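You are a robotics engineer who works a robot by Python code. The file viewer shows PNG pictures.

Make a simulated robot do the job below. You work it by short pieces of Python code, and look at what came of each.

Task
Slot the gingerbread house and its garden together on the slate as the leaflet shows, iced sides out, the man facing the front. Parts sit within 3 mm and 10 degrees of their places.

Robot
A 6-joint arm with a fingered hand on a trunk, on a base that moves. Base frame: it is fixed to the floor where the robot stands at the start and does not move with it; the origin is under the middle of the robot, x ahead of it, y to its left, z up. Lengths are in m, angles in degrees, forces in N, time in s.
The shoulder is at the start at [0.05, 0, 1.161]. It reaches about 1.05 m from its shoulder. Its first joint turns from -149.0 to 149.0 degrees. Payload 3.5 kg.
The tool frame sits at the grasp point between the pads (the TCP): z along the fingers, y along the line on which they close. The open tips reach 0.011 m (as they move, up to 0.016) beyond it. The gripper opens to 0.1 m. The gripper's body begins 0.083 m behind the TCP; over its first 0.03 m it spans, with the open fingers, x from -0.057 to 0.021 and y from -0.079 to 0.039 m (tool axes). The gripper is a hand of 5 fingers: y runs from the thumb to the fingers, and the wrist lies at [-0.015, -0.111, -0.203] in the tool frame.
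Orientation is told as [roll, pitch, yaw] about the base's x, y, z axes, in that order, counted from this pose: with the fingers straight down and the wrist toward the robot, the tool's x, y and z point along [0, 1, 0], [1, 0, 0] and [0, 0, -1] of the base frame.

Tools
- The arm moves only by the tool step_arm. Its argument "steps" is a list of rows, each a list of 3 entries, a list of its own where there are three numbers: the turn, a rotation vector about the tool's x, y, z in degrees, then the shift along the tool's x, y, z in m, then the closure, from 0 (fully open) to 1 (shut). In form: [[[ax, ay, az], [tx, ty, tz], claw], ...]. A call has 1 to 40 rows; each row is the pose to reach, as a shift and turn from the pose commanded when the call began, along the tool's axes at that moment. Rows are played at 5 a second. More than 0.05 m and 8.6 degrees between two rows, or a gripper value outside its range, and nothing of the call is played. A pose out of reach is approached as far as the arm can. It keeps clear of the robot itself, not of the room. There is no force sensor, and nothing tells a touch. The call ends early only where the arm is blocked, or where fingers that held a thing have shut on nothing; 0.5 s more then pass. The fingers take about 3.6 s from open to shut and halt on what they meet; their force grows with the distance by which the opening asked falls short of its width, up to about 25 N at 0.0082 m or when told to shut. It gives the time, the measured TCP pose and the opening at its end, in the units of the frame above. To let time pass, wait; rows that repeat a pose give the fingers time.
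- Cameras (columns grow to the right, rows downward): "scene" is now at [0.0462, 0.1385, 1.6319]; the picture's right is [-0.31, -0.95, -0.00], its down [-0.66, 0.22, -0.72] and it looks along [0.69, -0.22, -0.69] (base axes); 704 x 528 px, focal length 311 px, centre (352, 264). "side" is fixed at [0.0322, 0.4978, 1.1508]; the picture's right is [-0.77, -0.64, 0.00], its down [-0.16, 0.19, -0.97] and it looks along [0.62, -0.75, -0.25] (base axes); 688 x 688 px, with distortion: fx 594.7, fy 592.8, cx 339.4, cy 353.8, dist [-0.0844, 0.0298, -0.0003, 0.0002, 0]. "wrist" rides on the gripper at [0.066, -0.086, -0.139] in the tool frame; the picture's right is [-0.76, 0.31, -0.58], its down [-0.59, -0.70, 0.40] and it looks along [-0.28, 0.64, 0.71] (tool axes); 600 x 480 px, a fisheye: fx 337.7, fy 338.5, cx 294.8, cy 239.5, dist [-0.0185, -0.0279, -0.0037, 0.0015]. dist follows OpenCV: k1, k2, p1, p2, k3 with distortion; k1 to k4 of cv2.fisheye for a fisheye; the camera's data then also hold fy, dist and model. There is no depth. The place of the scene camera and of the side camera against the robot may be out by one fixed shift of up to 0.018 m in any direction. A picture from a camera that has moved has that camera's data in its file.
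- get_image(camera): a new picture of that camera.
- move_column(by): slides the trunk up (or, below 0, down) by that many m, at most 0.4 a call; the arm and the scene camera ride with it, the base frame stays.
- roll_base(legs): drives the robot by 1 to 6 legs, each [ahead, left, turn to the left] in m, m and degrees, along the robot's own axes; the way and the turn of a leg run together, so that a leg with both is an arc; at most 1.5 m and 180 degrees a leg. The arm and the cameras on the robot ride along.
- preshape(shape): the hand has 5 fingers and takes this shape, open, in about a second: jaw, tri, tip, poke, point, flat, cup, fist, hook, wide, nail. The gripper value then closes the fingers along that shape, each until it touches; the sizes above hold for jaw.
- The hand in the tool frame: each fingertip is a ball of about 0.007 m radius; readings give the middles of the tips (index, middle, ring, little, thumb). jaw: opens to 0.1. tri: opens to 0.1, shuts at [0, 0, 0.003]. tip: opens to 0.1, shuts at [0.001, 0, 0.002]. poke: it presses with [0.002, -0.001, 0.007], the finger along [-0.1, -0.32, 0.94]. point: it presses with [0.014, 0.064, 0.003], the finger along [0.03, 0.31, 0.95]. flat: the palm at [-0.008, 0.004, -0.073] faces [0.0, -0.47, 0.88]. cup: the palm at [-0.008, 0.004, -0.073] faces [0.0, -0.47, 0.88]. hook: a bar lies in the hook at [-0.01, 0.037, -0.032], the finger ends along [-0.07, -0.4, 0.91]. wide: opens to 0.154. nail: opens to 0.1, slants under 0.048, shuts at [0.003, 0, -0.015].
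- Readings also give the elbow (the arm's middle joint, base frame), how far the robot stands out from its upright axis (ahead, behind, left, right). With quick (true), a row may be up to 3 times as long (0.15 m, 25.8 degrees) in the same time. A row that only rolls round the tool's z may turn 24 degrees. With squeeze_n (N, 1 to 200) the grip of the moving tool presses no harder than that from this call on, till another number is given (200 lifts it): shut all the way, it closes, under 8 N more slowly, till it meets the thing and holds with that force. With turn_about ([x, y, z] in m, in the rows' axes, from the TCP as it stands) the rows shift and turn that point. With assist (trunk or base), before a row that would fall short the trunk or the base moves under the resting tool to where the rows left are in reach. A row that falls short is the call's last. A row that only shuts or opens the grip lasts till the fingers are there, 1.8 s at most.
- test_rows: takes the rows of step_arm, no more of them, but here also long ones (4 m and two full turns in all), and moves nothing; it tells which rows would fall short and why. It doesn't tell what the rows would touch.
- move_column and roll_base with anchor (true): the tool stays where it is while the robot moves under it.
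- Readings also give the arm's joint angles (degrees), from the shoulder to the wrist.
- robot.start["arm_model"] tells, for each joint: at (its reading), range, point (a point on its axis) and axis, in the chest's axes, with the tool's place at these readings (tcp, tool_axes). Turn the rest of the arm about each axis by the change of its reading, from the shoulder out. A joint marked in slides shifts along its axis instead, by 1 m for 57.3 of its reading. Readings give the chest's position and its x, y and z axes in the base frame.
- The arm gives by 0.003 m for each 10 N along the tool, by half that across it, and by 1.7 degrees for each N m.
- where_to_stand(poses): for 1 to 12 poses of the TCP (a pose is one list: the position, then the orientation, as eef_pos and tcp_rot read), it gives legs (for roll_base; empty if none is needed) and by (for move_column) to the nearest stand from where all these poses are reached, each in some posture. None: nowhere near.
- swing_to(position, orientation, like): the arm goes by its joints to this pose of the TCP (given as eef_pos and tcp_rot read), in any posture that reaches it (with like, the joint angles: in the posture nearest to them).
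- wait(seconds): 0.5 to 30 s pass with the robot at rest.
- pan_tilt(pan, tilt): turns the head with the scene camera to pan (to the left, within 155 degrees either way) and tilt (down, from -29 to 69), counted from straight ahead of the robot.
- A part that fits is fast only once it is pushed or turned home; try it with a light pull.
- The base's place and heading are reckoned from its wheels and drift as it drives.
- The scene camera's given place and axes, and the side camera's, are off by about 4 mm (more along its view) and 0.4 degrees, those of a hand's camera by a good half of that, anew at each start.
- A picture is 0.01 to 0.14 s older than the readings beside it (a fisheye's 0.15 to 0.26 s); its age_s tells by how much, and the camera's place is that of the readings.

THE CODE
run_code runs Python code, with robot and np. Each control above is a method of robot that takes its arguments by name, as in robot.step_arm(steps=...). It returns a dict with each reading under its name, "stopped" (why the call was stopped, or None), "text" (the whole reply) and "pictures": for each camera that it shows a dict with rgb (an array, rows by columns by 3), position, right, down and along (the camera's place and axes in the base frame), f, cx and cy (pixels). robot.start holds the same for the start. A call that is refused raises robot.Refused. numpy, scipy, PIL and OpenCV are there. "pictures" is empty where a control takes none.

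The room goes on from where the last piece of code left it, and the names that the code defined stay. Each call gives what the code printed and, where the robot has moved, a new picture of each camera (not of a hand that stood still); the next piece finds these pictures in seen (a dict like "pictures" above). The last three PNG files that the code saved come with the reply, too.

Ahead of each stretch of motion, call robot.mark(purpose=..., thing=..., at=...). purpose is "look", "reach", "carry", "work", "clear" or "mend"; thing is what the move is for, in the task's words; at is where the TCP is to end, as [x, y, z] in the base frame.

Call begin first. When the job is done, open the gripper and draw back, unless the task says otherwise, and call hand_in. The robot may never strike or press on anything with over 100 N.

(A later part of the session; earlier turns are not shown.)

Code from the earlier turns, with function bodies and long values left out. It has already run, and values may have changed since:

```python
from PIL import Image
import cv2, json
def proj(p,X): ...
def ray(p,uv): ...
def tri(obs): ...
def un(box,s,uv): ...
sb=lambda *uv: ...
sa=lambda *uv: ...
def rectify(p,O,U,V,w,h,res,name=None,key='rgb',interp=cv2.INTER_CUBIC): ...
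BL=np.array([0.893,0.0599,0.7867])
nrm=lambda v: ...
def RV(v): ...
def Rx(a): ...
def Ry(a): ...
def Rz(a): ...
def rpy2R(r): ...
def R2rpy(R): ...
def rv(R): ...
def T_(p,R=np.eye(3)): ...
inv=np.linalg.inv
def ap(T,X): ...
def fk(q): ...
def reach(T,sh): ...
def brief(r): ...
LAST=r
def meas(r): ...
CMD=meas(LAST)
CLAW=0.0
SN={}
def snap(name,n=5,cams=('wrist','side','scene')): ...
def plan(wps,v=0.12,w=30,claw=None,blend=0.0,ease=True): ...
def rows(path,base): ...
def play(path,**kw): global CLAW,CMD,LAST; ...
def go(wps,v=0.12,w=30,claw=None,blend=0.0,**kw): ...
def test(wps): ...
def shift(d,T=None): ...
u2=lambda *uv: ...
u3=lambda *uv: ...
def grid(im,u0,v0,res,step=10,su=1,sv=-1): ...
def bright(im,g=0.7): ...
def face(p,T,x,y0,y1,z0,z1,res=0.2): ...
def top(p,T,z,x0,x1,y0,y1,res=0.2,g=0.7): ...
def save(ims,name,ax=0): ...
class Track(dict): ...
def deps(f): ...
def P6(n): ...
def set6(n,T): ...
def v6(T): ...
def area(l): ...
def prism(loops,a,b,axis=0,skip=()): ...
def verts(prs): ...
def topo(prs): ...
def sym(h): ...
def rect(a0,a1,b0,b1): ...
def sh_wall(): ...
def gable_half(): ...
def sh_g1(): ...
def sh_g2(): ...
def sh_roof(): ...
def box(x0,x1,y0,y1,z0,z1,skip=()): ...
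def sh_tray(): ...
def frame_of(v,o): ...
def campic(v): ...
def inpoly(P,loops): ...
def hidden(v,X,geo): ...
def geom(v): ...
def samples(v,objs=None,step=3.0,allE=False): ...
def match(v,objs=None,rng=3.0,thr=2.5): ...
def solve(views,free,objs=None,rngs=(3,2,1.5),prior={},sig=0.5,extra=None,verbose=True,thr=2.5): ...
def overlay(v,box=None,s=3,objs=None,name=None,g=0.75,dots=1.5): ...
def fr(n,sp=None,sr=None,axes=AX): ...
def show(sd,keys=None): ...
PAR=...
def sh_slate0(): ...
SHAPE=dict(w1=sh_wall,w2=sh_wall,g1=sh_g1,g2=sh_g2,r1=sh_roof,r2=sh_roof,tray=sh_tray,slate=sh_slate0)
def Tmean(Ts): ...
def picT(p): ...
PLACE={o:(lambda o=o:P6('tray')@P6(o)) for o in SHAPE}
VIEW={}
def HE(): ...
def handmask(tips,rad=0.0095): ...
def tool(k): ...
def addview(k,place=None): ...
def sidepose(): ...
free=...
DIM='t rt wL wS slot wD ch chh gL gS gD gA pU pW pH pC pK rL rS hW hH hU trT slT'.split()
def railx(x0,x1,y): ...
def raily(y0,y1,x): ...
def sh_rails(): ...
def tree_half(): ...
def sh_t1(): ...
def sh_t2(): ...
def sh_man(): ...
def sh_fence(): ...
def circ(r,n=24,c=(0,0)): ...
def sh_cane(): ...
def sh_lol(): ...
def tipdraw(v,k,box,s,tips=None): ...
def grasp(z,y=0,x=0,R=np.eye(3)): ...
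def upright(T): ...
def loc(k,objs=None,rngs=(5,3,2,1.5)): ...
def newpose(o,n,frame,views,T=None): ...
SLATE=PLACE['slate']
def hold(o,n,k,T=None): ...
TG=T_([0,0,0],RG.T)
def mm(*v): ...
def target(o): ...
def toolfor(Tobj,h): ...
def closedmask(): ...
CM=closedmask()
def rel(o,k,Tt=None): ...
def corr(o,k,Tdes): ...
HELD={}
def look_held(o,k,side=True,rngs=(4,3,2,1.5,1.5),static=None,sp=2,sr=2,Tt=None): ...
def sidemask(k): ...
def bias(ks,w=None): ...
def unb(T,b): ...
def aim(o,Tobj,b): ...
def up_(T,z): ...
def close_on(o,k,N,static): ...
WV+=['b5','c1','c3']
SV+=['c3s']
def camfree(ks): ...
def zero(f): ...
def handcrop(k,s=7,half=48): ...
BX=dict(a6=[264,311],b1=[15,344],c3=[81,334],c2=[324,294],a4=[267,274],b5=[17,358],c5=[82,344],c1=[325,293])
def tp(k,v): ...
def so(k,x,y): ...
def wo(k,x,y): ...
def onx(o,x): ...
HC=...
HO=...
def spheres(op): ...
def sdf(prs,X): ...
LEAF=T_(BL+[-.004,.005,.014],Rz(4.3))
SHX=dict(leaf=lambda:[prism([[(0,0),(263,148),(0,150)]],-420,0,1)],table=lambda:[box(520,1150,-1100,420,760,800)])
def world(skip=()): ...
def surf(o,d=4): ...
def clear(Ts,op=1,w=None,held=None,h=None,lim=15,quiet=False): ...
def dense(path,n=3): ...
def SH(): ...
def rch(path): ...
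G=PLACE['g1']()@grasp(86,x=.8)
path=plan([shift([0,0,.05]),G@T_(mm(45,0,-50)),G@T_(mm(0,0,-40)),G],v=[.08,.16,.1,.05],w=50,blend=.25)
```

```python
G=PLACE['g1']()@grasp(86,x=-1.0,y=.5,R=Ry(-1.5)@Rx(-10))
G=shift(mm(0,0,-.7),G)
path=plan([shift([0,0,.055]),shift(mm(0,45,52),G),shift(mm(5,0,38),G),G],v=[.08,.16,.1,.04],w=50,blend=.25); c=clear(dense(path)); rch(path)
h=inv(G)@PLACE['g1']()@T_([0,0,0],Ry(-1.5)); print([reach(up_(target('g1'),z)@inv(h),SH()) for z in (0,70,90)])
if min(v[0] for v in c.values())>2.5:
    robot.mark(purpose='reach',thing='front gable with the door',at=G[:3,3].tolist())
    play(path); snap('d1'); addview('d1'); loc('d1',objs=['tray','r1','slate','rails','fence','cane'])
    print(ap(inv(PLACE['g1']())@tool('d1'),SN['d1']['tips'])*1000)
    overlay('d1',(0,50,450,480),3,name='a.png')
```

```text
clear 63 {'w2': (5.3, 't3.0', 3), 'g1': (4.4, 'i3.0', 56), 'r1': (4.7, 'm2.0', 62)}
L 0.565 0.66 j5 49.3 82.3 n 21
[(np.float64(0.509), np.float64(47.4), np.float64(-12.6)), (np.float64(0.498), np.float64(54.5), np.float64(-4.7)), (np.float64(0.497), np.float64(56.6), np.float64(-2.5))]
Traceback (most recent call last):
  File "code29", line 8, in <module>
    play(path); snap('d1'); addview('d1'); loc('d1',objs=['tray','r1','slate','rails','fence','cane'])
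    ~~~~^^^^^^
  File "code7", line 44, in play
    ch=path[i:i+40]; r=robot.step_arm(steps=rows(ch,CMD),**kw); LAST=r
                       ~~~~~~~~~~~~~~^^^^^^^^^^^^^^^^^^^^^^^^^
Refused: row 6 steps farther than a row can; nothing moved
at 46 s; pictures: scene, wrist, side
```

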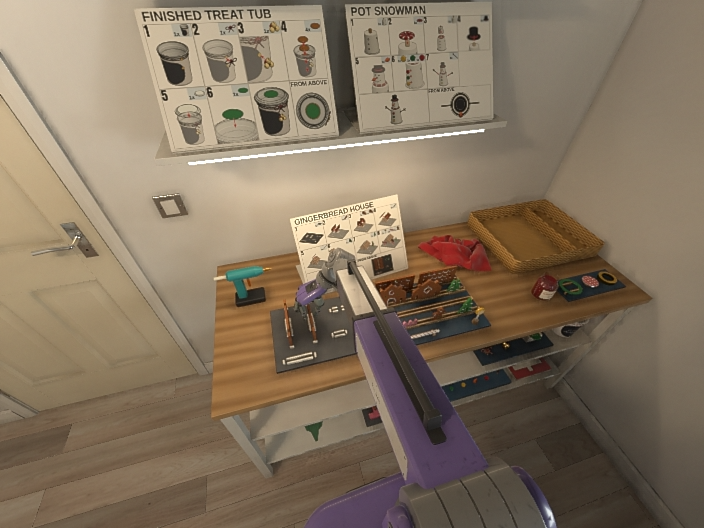

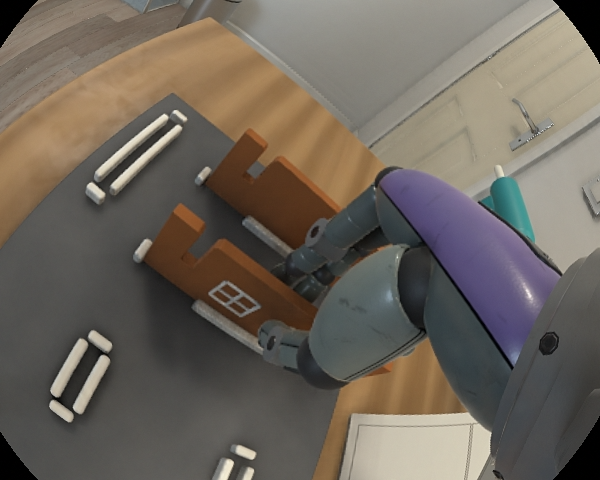

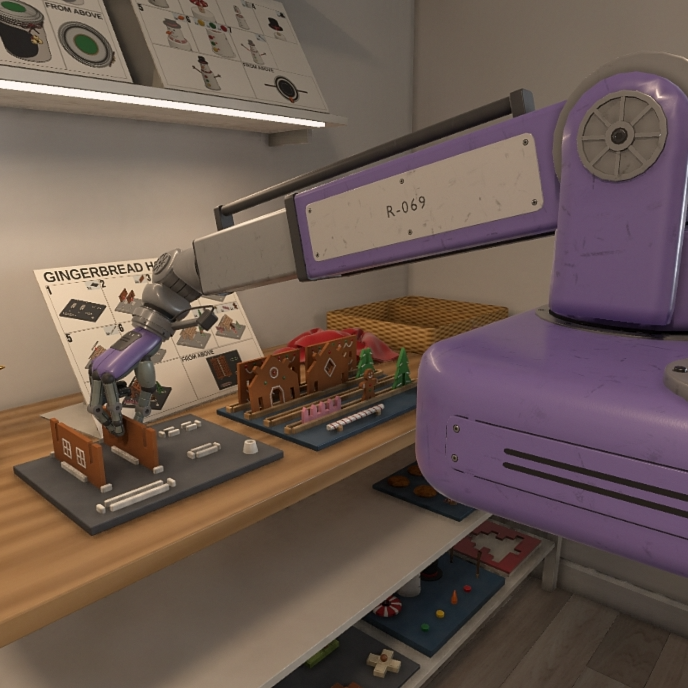

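```python
path=plan([shift([0,0,.055]),shift(mm(0,45,52),G),shift(mm(5,0,38),G),G],v=[.08,.16,.1,.04],w=39,blend=.25); c=clear(dense(path)); rch(path)
if min(v[0] for v in c.values())>2.5:
    play(path); snap('d1'); addview('d1'); loc('d1',objs=['tray','r1','slate','rails','fence','cane'])
    print(ap(inv(PLACE['g1']())@tool('d1'),SN['d1']['tips'])*1000)
    overlay('d1',(0,50,450,480),3,name='a.png')
```

```text
clear 72 {'w2': (5.3, 't3.0', 3), 'g1': (4.4, 'i3.0', 65), 'r1': (4.7, 'm2.0', 71)}
L 0.565 0.66 j5 49.3 82.3 n 24
t 51.2 pos [0.767, -0.2029, 0.8944] rot [-9.9, 7.5, -2.1] err mm [-0.6  0.7  1. ] deg [ 0.1  -0.04  0.19] gap 0.0168 q [18.2, 80.3, 0.0, 6.0, 0.3, -49.5, -20.0] chest 1.2098 stopped None
d1:732/0.17
d1 vis-meas [ 1.42  0.06  2.59 -0.02  0.1  -0.13] vis-cmd [0.85 0.73 3.61 0.08 0.06 0.05]
[[ 15.0636   7.8729  84.6894]
 [ 16.0304  -8.3198  86.7365]
 [-17.4306 -15.2741 132.8049]
 [-18.0946 -22.6177 143.6198]
 [-17.7746   0.8184  86.1079]]
at 51 s; pictures: scene, wrist, side, a.png
```

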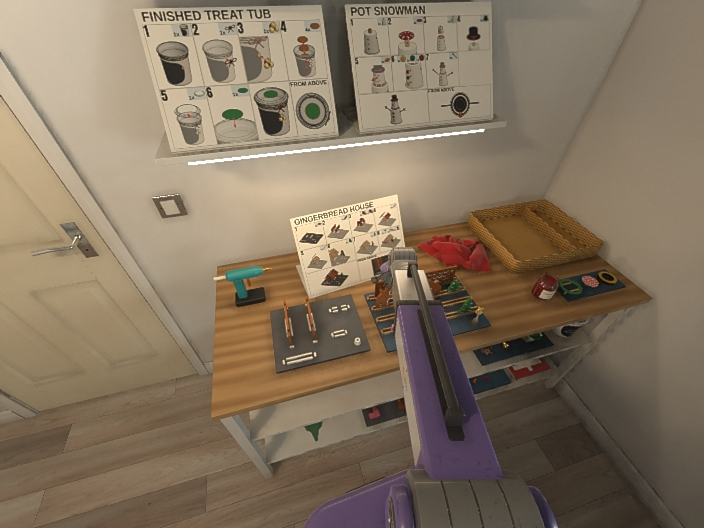

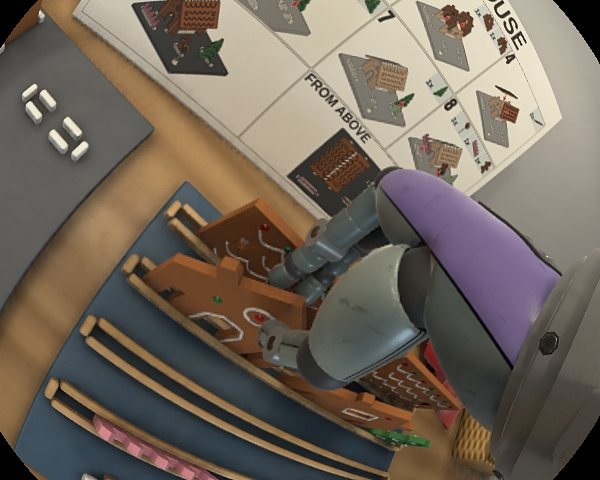

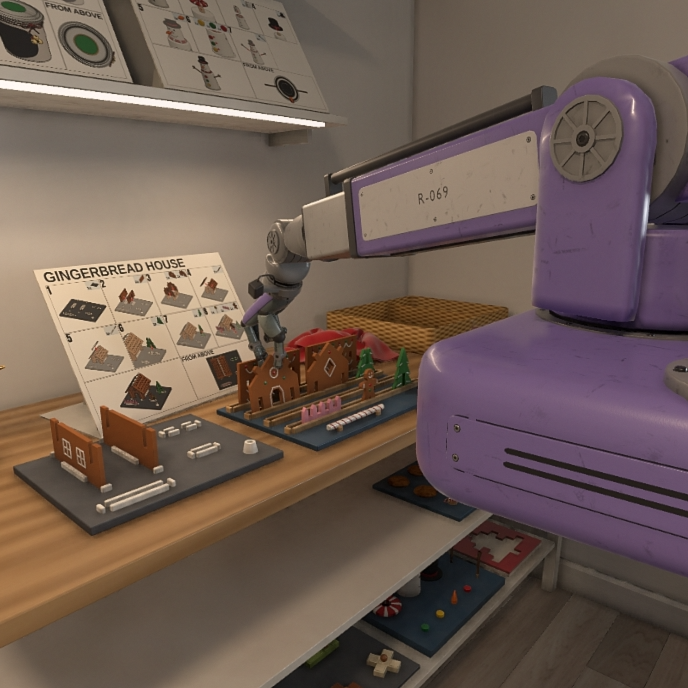

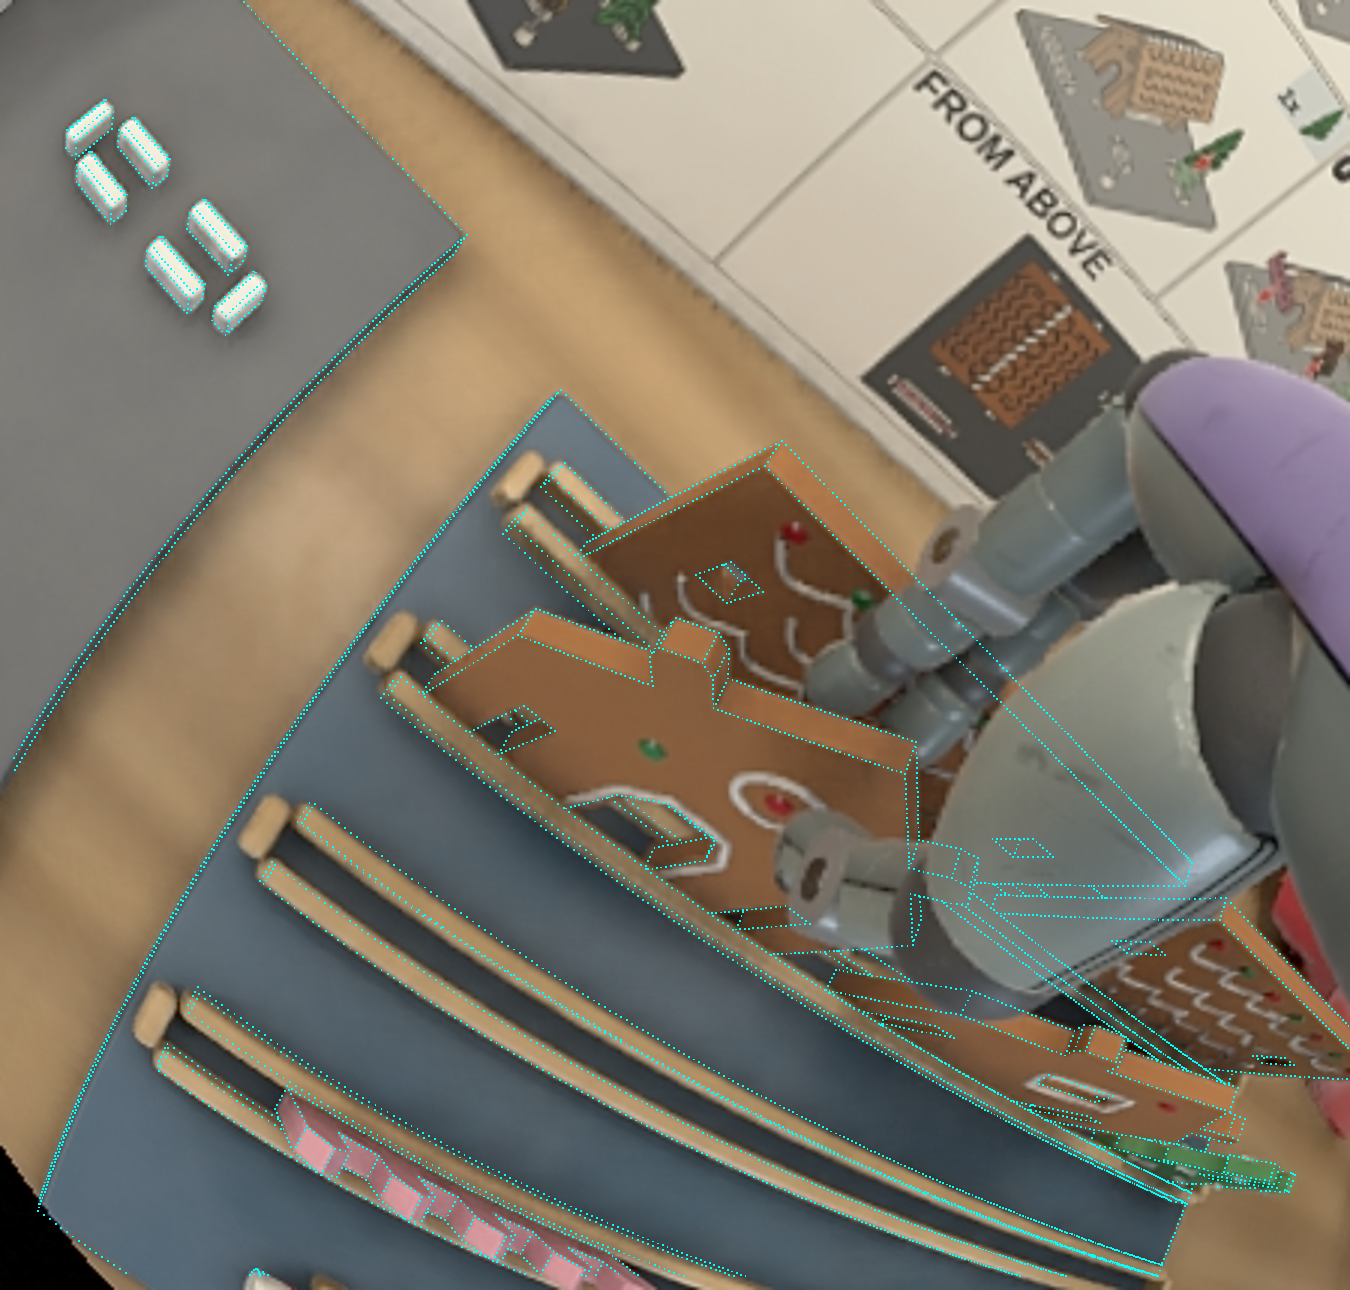

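```python
def close_on(o,k,N,static,pre=None):
    T=CMD if pre is None else shift(pre)
    r=play(([] if pre is None else [(T,CLAW)])+[(T,1.0)],squeeze_n=N); print(r['fingertips'])
    snap(k); addview(k); VIEW[k]['mask']=CM; loc(k,objs=static); n='h_'+k; hold(o,n,k,PLACE[o]()); HELD[o]=n; VIEW[k+'s']['only']=[o]
    sd=solve([k],fr(n,1.5,2),objs=[o],rngs=(5,4,3,2,1.5)); show(sd); print('moved',v6(inv(PLACE[o]())@VIEW[k]['objs'][o]()))
def sidemask(k):
    tips=SN[k]['tips']; op=max(0,((tips[0,1]+tips[1,1])/2-tips[4,1]-.019)/.0144); S,N=spheres(op); p=campic(k+'s'); X=ap(tool(k),S[:,:3]); m=np.zeros((688,688),np.uint8)
    for u,r in zip(proj(p,X),S[:,3]/((X-p['position'])@p['along'])*600): cv2.circle(m,(int(round(u[0])),int(round(u[1]))),int(round(r+1.5)),1,-1)
    return m
for k in ('a6','b1','c3'): VIEW[k+'s']['mask']=sidemask(k)
close_on('g1','d2',6,['tray','r1','slate','rails','fence','cane'],pre=mm(-.3,0,-1.8))
if 0.001<LAST['finger_gap']<0.007:
    b=(mm(-1,0,0),np.zeros(3)); Gp=aim('g1',target('g1'),b)
    wps=[shift(mm(2.5,0,16)),T_(CMD[:3,3]+mm(-8,30,60),Gp[:3,:3]),shift(mm(0,-130,88),Gp),up_(Gp,84),up_(Gp,70)]
    path=plan(wps,v=[.04,.1,.16,.13,.04],w=35,blend=.25); c=clear(dense(path)[6:],0,held='g1'); rch(path)
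```

```text
t 52.9 pos [0.7666, -0.2023, 0.8939] rot [-9.9, 7.5, -2.1] err mm [-0.7  1.3  2.3] deg [ 0.1  -0.04  0.19] gap 0.002 q [18.2, 80.1, 0.0, 6.0, 0.3, -49.3, -20.0] chest 1.2098 stopped None
[[0.0084, 0.0069, 0.0021], [-0.0094, 0.0078, 0.0042], [-0.0225, -0.0178, -0.0456], [-0.031, -0.0172, -0.0562], [-0.0002, -0.0103, 0.0026]]
d2:741/0.18
d2 vis-meas [ 0.85 -0.44 -2.19 -0.    0.08 -0.09] vis-cmd [0.18 0.83 0.13 0.1  0.04 0.09]
d2:178/0.21
h_d2.x=-1.42(0.16), h_d2.y=13.23(0.12), h_d2.z=-82.16(0.35), h_d2.rx=10.05(0.11), h_d2.ry=0.39(0.13), h_d2.rz=-0.09(0.10)
moved [-0.08  0.2   0.41  0.13 -1.09 -0.05]
clear 51 {'g1/w1': (10.2, 50), 'g1/w2': (10.1, 50), 'g1/tray': (8.1, 0)}
L 0.476 0.587 j5 46.0 54.7 n 19
at 53 s; pictures: scene, wrist, side
```

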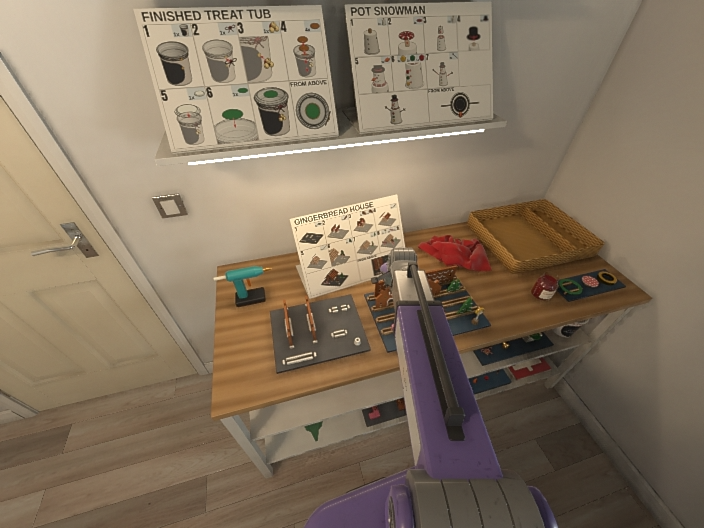

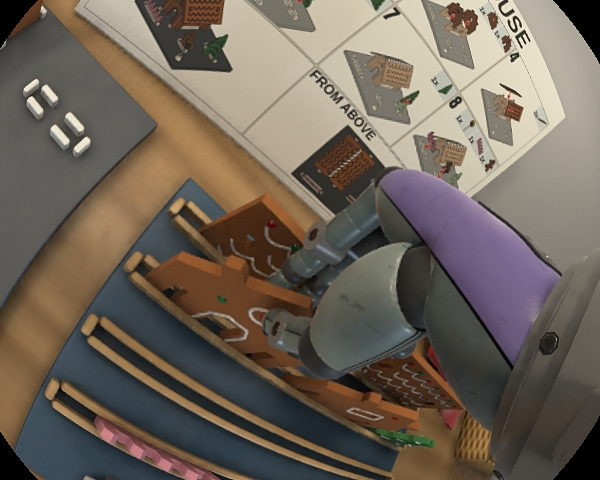

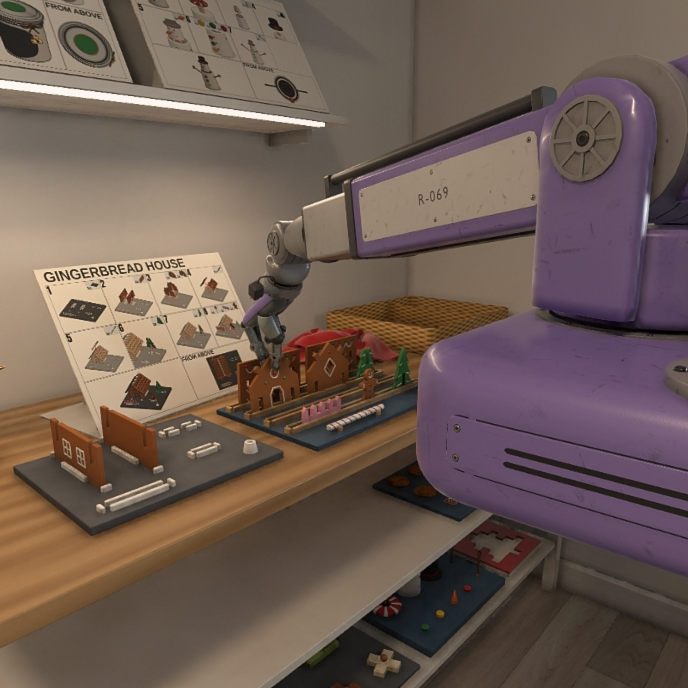

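```python
wps=[shift(mm(2.5,0,16)),T_(CMD[:3,3]+mm(-5,30,60),Gp[:3,:3]),shift(mm(24,-130,88),Gp),up_(Gp,82),up_(Gp,67)]
path=plan(wps,v=[.04,.1,.16,.13,.03],w=35,blend=.25); c=clear(dense(path)[6:],0,held='g1'); rch(path); test(wps)
robot.mark(purpose='carry',thing='front gable with the door',at=Gp[:3,3].tolist())
play(path); look_held('g1','d3',static=['slate','rails','w1','w2']); print(LAST['fingertips'])
overlay('d3',(60,130,460,480),3.4,name='a.png'); overlay('d3s',(20,330,220,530),6,name='b.png',objs=['w1','w2','g1'])
```

```text
clear 51 {'g1/w1': (7.4, 50), 'g1/w2': (7.2, 50), 'g1/tray': (9.0, 0)}
L 0.493 0.587 j5 46.0 54.6 n 19
every row is in reach
fingertips at the last pose, as now bent (base frame): [[0.727, 0.135, 0.958], [0.726, 0.117, 0.959], [0.7, 0.113, 1.011], [0.7, 0.107, 1.022], [0.709, 0.127, 0.959]]
t 57.2 pos [0.72, 0.1276, 0.9604] rot [-10.2, -0.2, -2.3] err mm [ 0.3  1.5 -0.6] deg [-0.15  0.17  0.24] gap 0.0032 q [-17.8, 84.7, 0.0, 1.0, -24.9, -54.0, 26.1] chest 1.2098 stopped None
d3:770/0.22
d3 vis-meas [-2.53  0.08  0.84 -0.13 -0.15 -0.06] vis-cmd [-2.24  1.57  0.22 -0.28  0.03  0.17]
d3:191/0.33 d3s:114/0.30
h_d3.x=-1.59(0.11), h_d3.y=12.59(0.11), h_d3.z=-82.17(0.20), h_d3.rx=9.65(0.10), h_d3.ry=0.18(0.09), h_d3.rz=-0.94(0.08)
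rel [-1.49  0.47 67.33 -0.67 -0.35 -0.63]
[[0.0084, 0.0069, 0.0021], [-0.0098, 0.0067, 0.0042], [-0.0231, -0.0185, -0.0545], [-0.0327, -0.0164, -0.063], [-0.0002, -0.0103, 0.0026]]
at 57 s; pictures: scene, wrist, side, a.png, b.png
```

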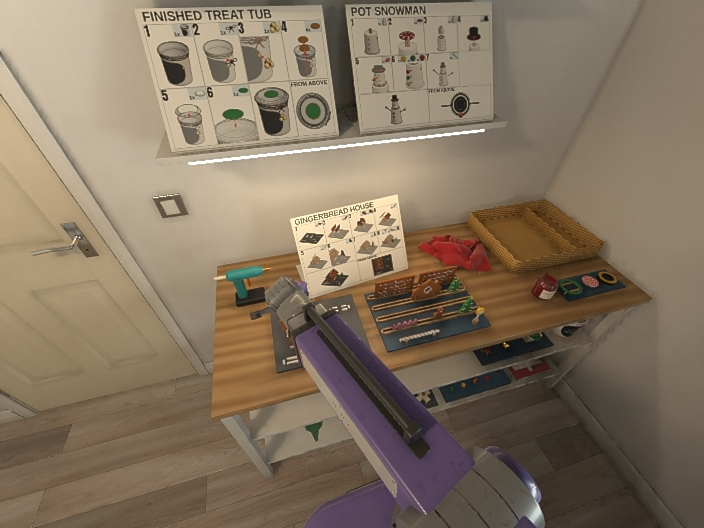

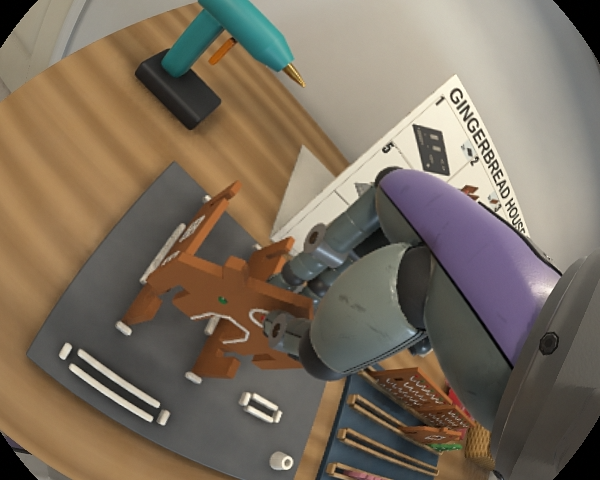

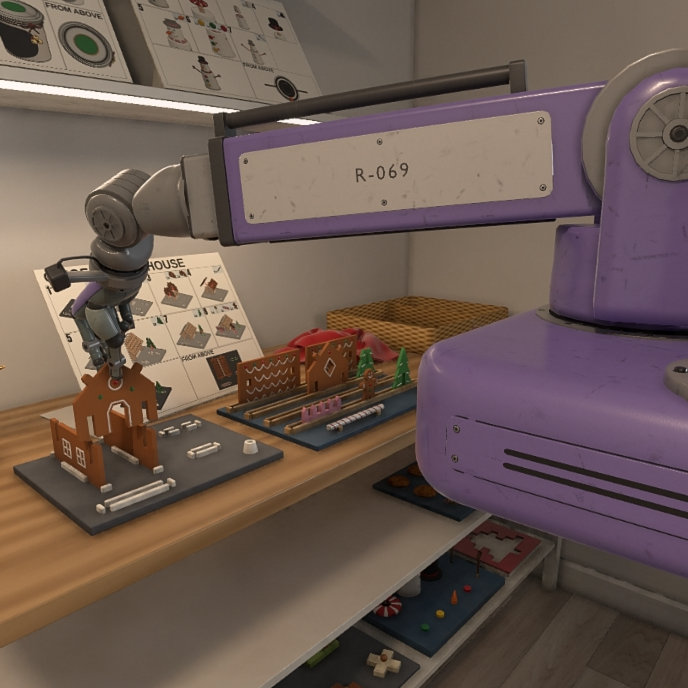

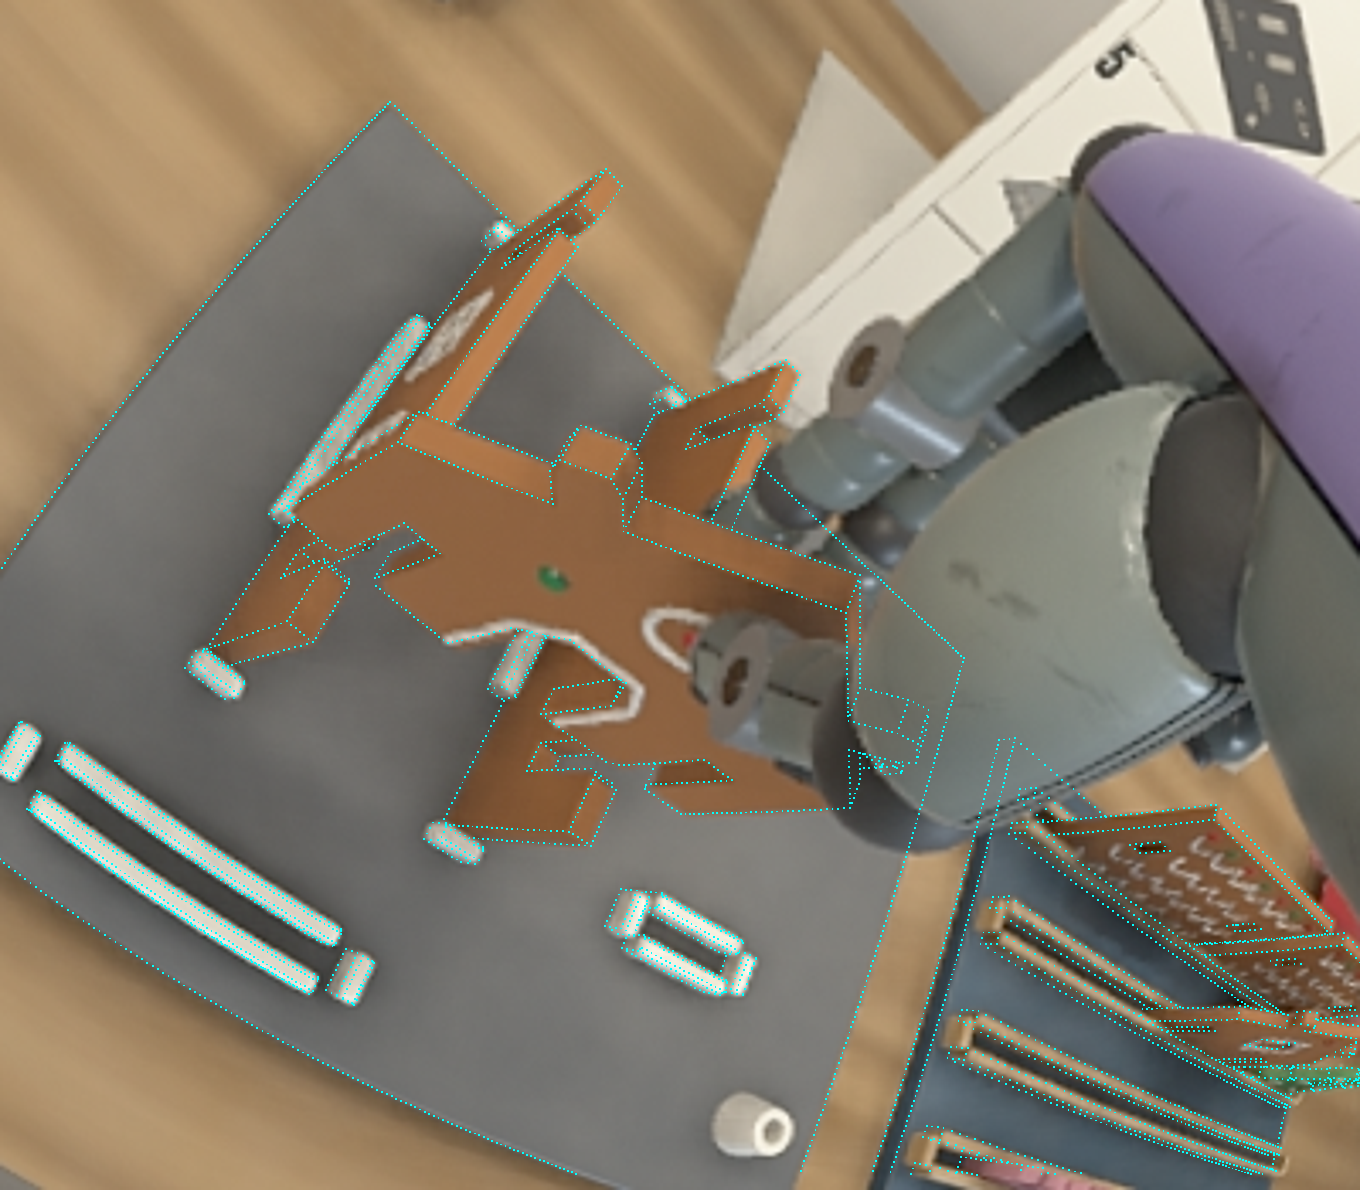

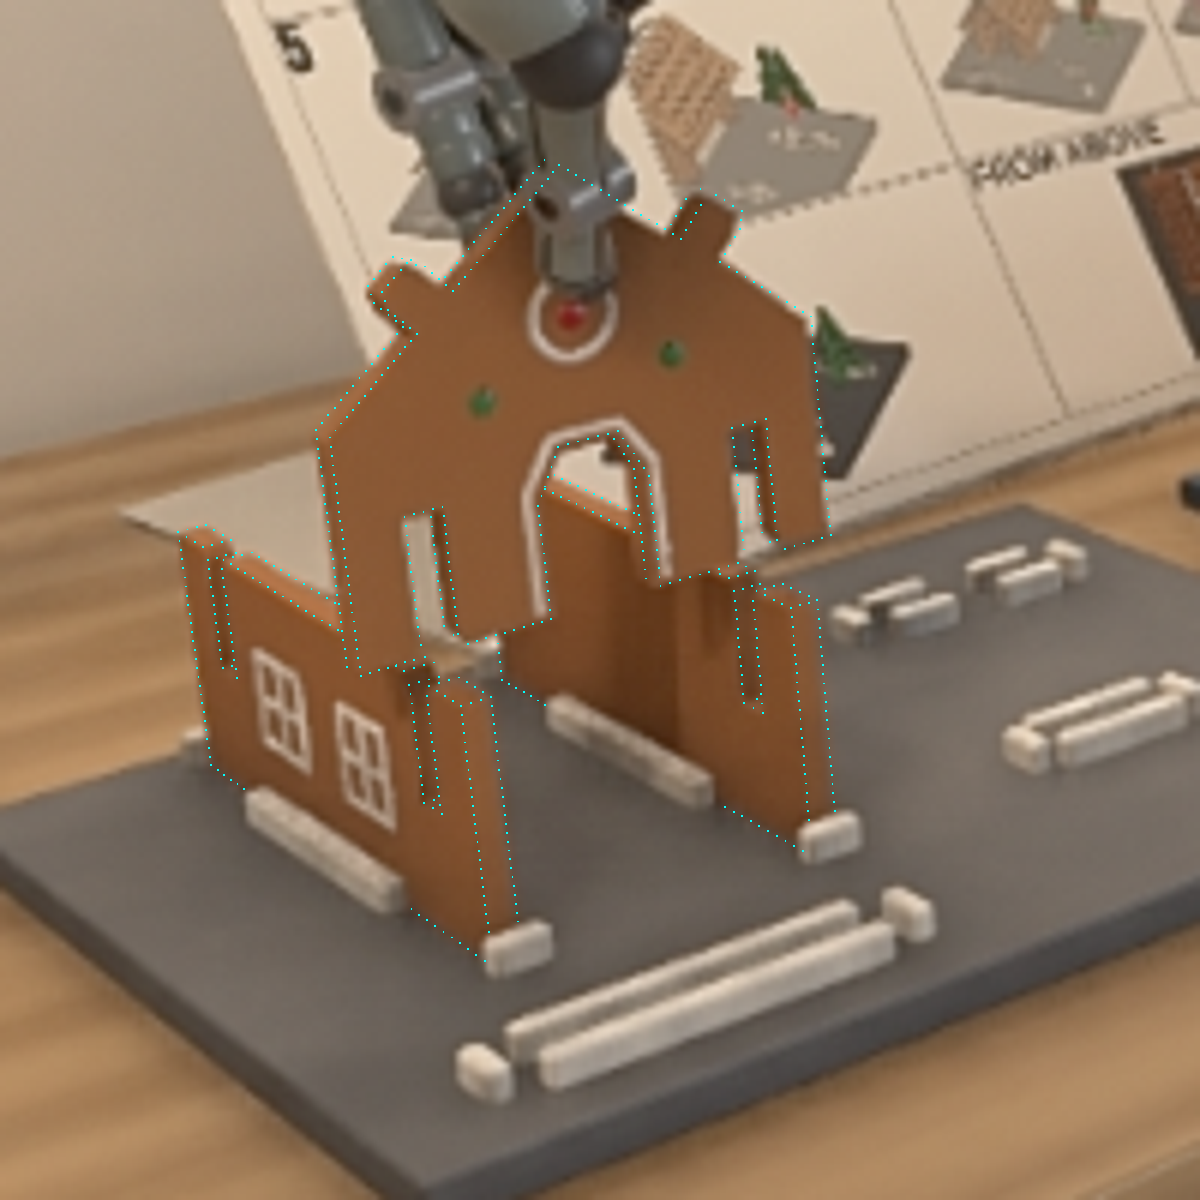

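```python
WV+=['c5','d3']; SV+=['d3s','d1s']; VIEW['d3s']['only']=['w1','w2','g1']; VIEW['d1s']['only']=['w1','w2']
free.update(camfree(WV)); free.update(fr('h_d3',2,2)); free.update(fr('p_w2',2,1,['x','y','ry','rz']))
sd=solve(WV+SV,free,rngs=(2,1.5,1.5),prior=zero(free)); show(sd,[k for k in sd if k.split('.')[0] in('he','slate','h_d3','p_w1','p_w2','d_d3')]+DIM+['gH','wH'])
def slots(o):
    s=1 if o=='g2' else -1; Ti=inv(target(o))
    return np.array([ap(Ti@PLACE[w](),mm(0,sg*s*PAR['wS'],z))*1000 for w,sg in(('w1',1),('w2',-1)) for z in (60,30)])
print(slots('g1')); print(rel('g1','d3'))
def gtarget(o):
    S=slots(o); a=S[:2].mean(0); b_=S[2:].mean(0); c=(a+b_)/2; d=(a-b_)*np.sign((a-b_)[1]); return target(o)@T_(mm(c[0],c[1],0),Rz(-np.degrees(np.arctan2(d[0],d[1]))))
Tt=gtarget('g1'); b=bias(['d3']); print(b); b[0][2]=.001; b[0][1]*=.7
go([aim('g1',up_(Tt,62),b),aim('g1',up_(Tt,52),b)],v=[.008,.015])
look_held('g1','d4',static=['slate','rails'],Tt=Tt)
overlay('d4',(100,180,360,420),5,name='a.png')
```

```text
a0:814/0.13 a1:1199/0.15 a2:1487/0.16 a3:1520/0.16 a4:1451/0.14 a5:1439/0.14 a6:1483/0.15 b1:1512/0.18 b5:1402/0.20 c1:1221/0.19 c3:913/0.14 c5:815/0.15 d3:1239/0.20 s0:1250/0.17 a6s:113/0.22 b1s:75/0.59 c3s:173/0.18 d3s:265/0.19 d1s:190/0.13
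he.rx=-0.11(0.03), he.ry=-0.13(0.03), he.rz=-0.10(0.06), slate.x=739.58(0.33), slate.y=69.14(0.32), slate.z=810.73(0.88), slate.rz=-2.73(0.05), he.x=0.34(0.34), he.y=0.06(0.33), he.z=0.41(0.87), p_w1.x=30.56(0.05), p_w1.y=92.76(0.10), p_w1.ry=-0.13(0.07), p_w1.rz=-90.83(0.03), d_d3.x=-0.12(0.39), d_d3.y=-0.96(0.41), d_d3.z=-0.32(0.26), d_d3.rx=-0.00(0.05), d_d3.ry=-0.12(0.04), d_d3.rz=0.03(0.03), h_d3.x=-1.72(0.35), h_d3.y=12.26(0.34), h_d3.z=-82.35(0.87), h_d3.rx=9.45(0.10), h_d3.ry=0.20(0.10), h_d3.rz=-1.00(0.10), p_w2.x=29.23(0.07), p_w2.y=16.66(0.09), p_w2.ry=-0.14(0.09), p_w2.rz=89.76(0.05), t=6.63(0.02), rt=6.66(0.05), wL=149.60(0.13), wS=53.93(0.05), slot=8.40(0.03), wD=30.09(0.10), ch=1.81(0.05), chh=2.48(0.21), gL=111.53(0.11), gS=38.10(0.04), gD=31.49(0.12), gA=39.93(0.05), pU=39.80(0.05), pW=11.43(0.09), pH=12.05(0.05), pC=1.74(0.08), pK=3.82(0.32), rL=149.34(0.13), rS=53.88(0.09), hW=9.50(0.16), hH=14.26(0.22), hU=39.14(0.13), trT=8.23(0.08), slT=11.27(0.07), gH=99.29(0.12), wH=60.14(0.07)
[[  0.7675  38.9116  59.9998]
 [  0.7665  38.8438  29.9999]
 [ -0.5672 -38.0286  59.9998]
 [ -0.5669 -37.9549  29.9999]]
[-1.16  0.07 67.3  -0.82 -0.14 -0.67]
(array([-0.0012,  0.0016,  0.0002]), array([-0.2157,  0.2179,  0.1506]))
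t 59.4 pos [0.7198, 0.1285, 0.9465] rot [-9.3, -0.4, -2.9] err mm [-1.3  2.8  1.5] deg [-0.08 -0.16 -0.04] gap 0.0032 q [-17.5, 83.0, 0.0, 1.1, -24.9, -52.0, 27.5] chest 1.2098 stopped None
d4:493/0.16
d4 vis-meas [-0.69 -1.39 -0.8  -0.1  -0.24  0.03] vis-cmd [-2.01  1.43  0.72 -0.19 -0.4  -0.01]
d4:192/0.32 d4s:109/0.18
h_d4.x=-2.00(0.11), h_d4.y=12.22(0.10), h_d4.z=-81.44(0.19), h_d4.rx=9.35(0.08), h_d4.ry=0.06(0.08), h_d4.rz=-0.83(0.08)
rel [-0.25  0.49 52.61 -0.03 -0.73  0.03]
at 59 s; pictures: scene, wrist, side, a.png
```

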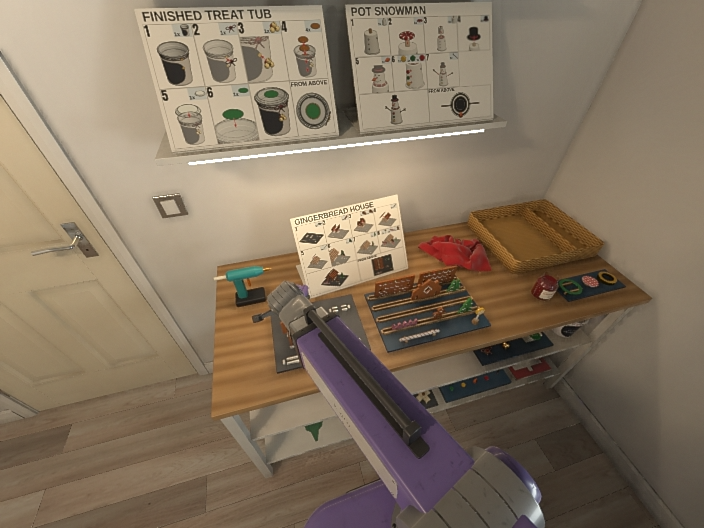

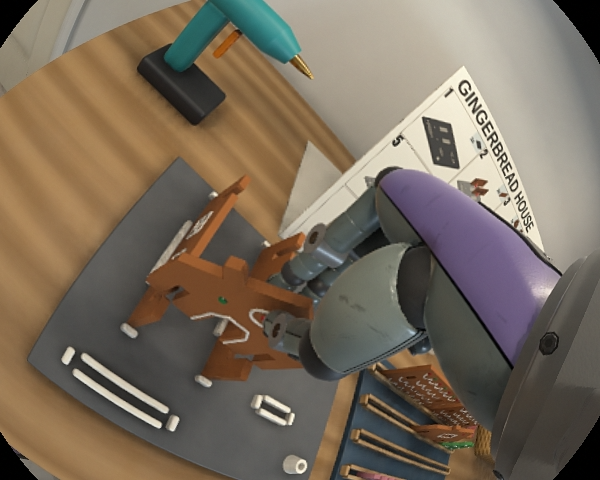

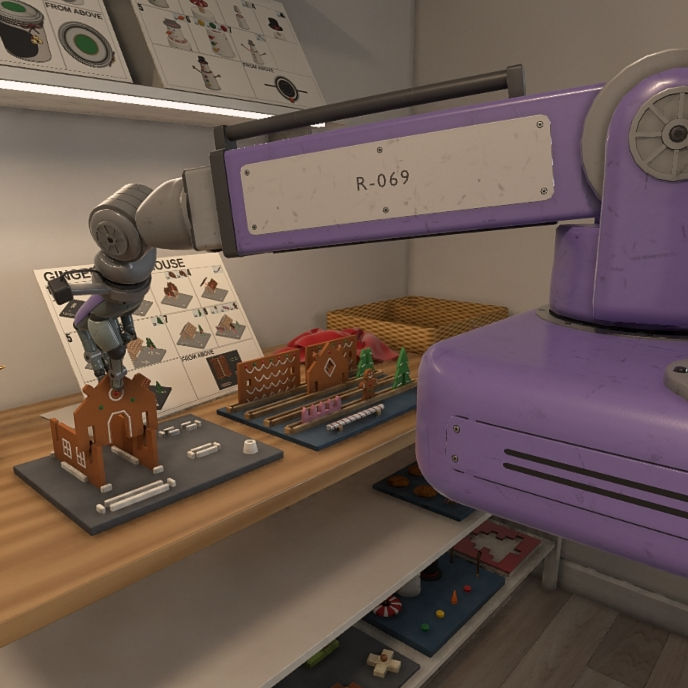

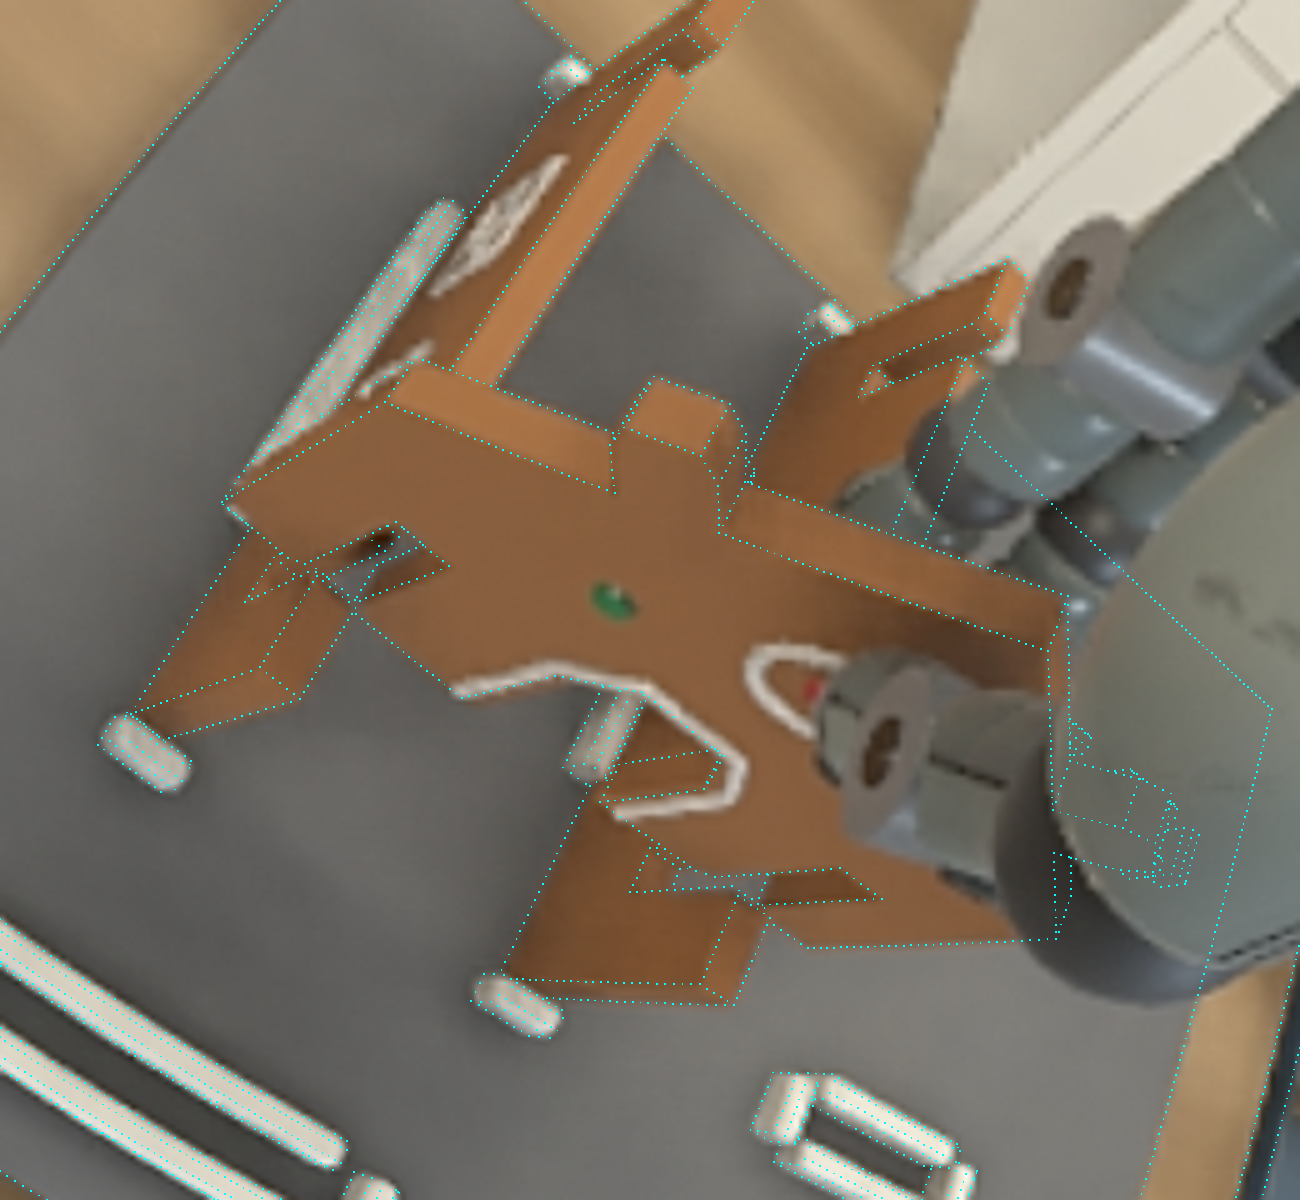

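```python
b=bias(['d3','d4'],[1,3]); b[0][2]=.001
go([aim('g1',up_(Tt,33.5),b)],v=.02)
look_held('g1','d5',static=['slate','rails'],Tt=Tt)
e=rel('g1','d5',Tt)
if abs(e[0])<1.3 and abs(e[1])<1.3:
    b=bias(['d4','d5'],[1,2]); b[0][2]=.001
    go([aim('g1',up_(Tt,20),b)],v=.012)
    look_held('g1','d6',static=['slate','rails'],Tt=Tt)
    overlay('d6s',(20,330,220,530),6,name='b.png',objs=['w1','w2','g1'])
```

```text
t 60.9 pos [0.7211, 0.125, 0.9269] rot [-9.3, 0.2, -2.9] err mm [-1.1 -0.   1.3] deg [-0.14 -0.13  0.03] gap 0.0023 q [-17.2, 80.9, 0.0, 1.3, -25.0, -50.3, 27.8] chest 1.2098 stopped None
d5:528/0.16
d5 vis-meas [-0.76 -0.14 -0.38 -0.05 -0.33  0.05] vis-cmd [-1.84 -0.17  0.95 -0.18 -0.46  0.08]
d5:171/0.28 d5s:85/0.21
h_d5.x=-2.17(0.12), h_d5.y=11.40(0.11), h_d5.z=-82.39(0.19), h_d5.rx=8.84(0.09), h_d5.ry=0.39(0.09), h_d5.rz=-0.88(0.09)
rel [ 0.22 -2.57 32.64 -0.49  0.11 -0.05]
at 61 s; pictures: scene, wrist, side
```

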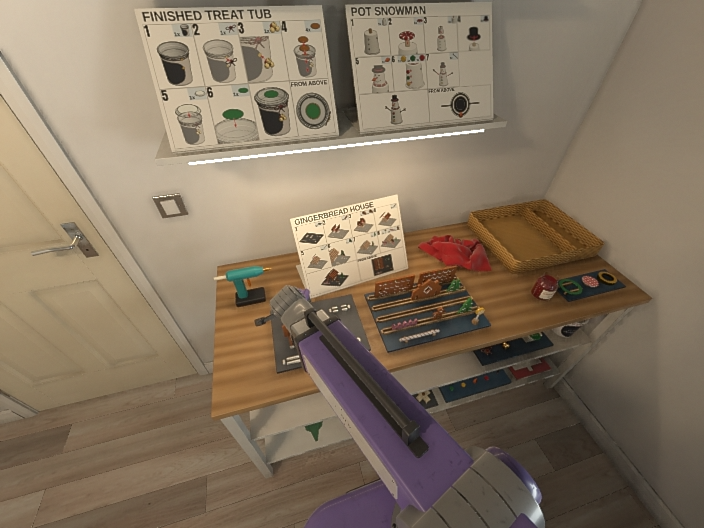

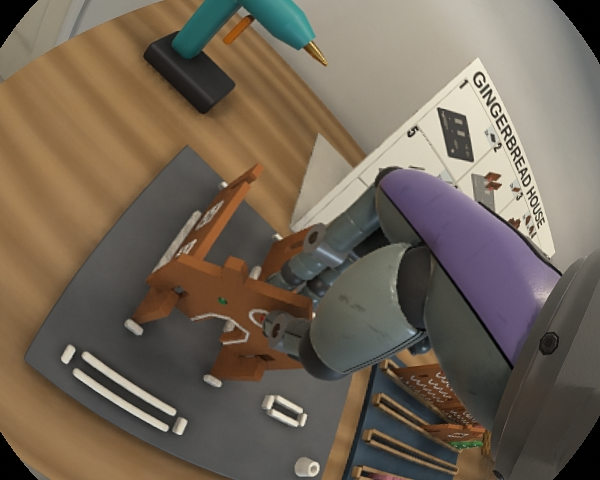

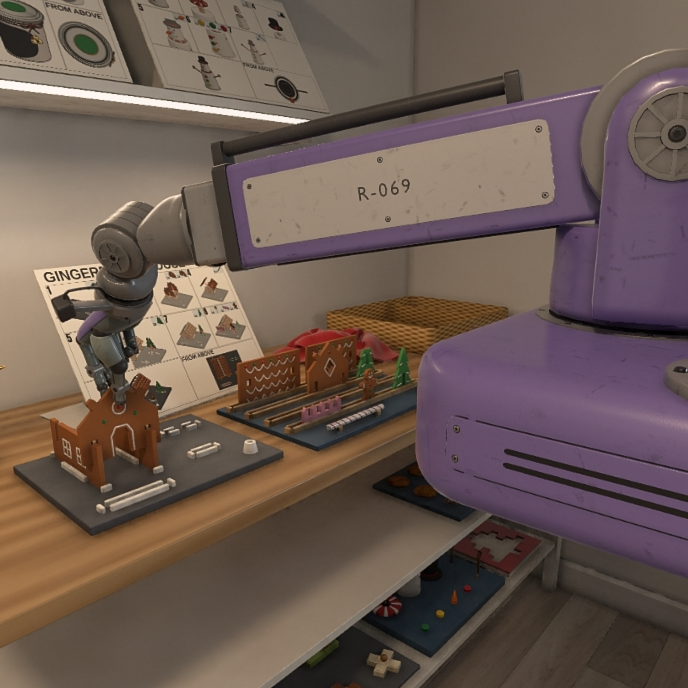

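```python
b=bias(['d4','d5'],[1,6]); b[0][2]=.001; print(b)
go([aim('g1',up_(Tt,31.5),b)],v=.006)
look_held('g1','d6',static=['slate','rails'],Tt=Tt)
e=rel('g1','d6',Tt)
if abs(e[0])<1.3 and abs(e[1])<1.3:
    b=bias(['d5','d6'],[1,2]); b[0][2]=.001
    go([aim('g1',up_(Tt,20),b)],v=.012)
    look_held('g1','d7',static=['slate','rails'],Tt=Tt)
    overlay('d7s',(20,330,220,530),6,name='b.png',objs=['w1','w2','g1'])
```

```text
(array([-0.0019,  0.0001,  0.001 ]), array([-0.1847, -0.4477,  0.0635]))
t 61.8 pos [0.7202, 0.1269, 0.9262] rot [-8.7, 0.1, -3.0] err mm [-1.7  0.2  1.8] deg [-0.02 -0.11 -0.13] gap 0.0023 q [-17.2, 80.8, 0.0, 1.3, -24.7, -50.0, 28.0] chest 1.2098 stopped None
d6:525/0.17
d6 vis-meas [ 0.24 -0.4  -1.88 -0.39 -0.27  0.17] vis-cmd [-1.5  -0.18 -0.08 -0.41 -0.38  0.03]
d6:174/0.31 d6s:90/0.31
h_d6.x=-2.38(0.12), h_d6.y=11.36(0.11), h_d6.z=-81.11(0.20), h_d6.rx=8.57(0.09), h_d6.ry=-0.02(0.09), h_d6.rz=-0.58(0.09)
rel [ 0.08 -0.39 31.69 -0.5  -0.3   0.33]
t 63.5 pos [0.721, 0.1272, 0.9117] rot [-8.3, 0.5, -3.4] err mm [-1.4  0.9  0.1] deg [-0.04 -0.03 -0.2 ] gap 0.0023 q [-17.1, 79.5, 0.0, 1.5, -24.6, -49.2, 29.0] chest 1.2098 stopped None
d7:535/0.17
d7 vis-meas [-0.34  0.09  0.73 -0.15 -0.3   0.06] vis-cmd [-1.73  0.97  0.81 -0.2  -0.32 -0.13]
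d7:151/0.25 d7s:86/0.33
h_d7.x=-2.19(0.13), h_d7.y=10.46(0.11), h_d7.z=-82.63(0.21), h_d7.rx=8.12(0.10), h_d7.ry=0.31(0.10), h_d7.rz=-0.70(0.10)
rel [-0.13  0.23 18.44 -0.32  0.4  -0.35]
at 64 s; pictures: scene, wrist, side, b.png
```

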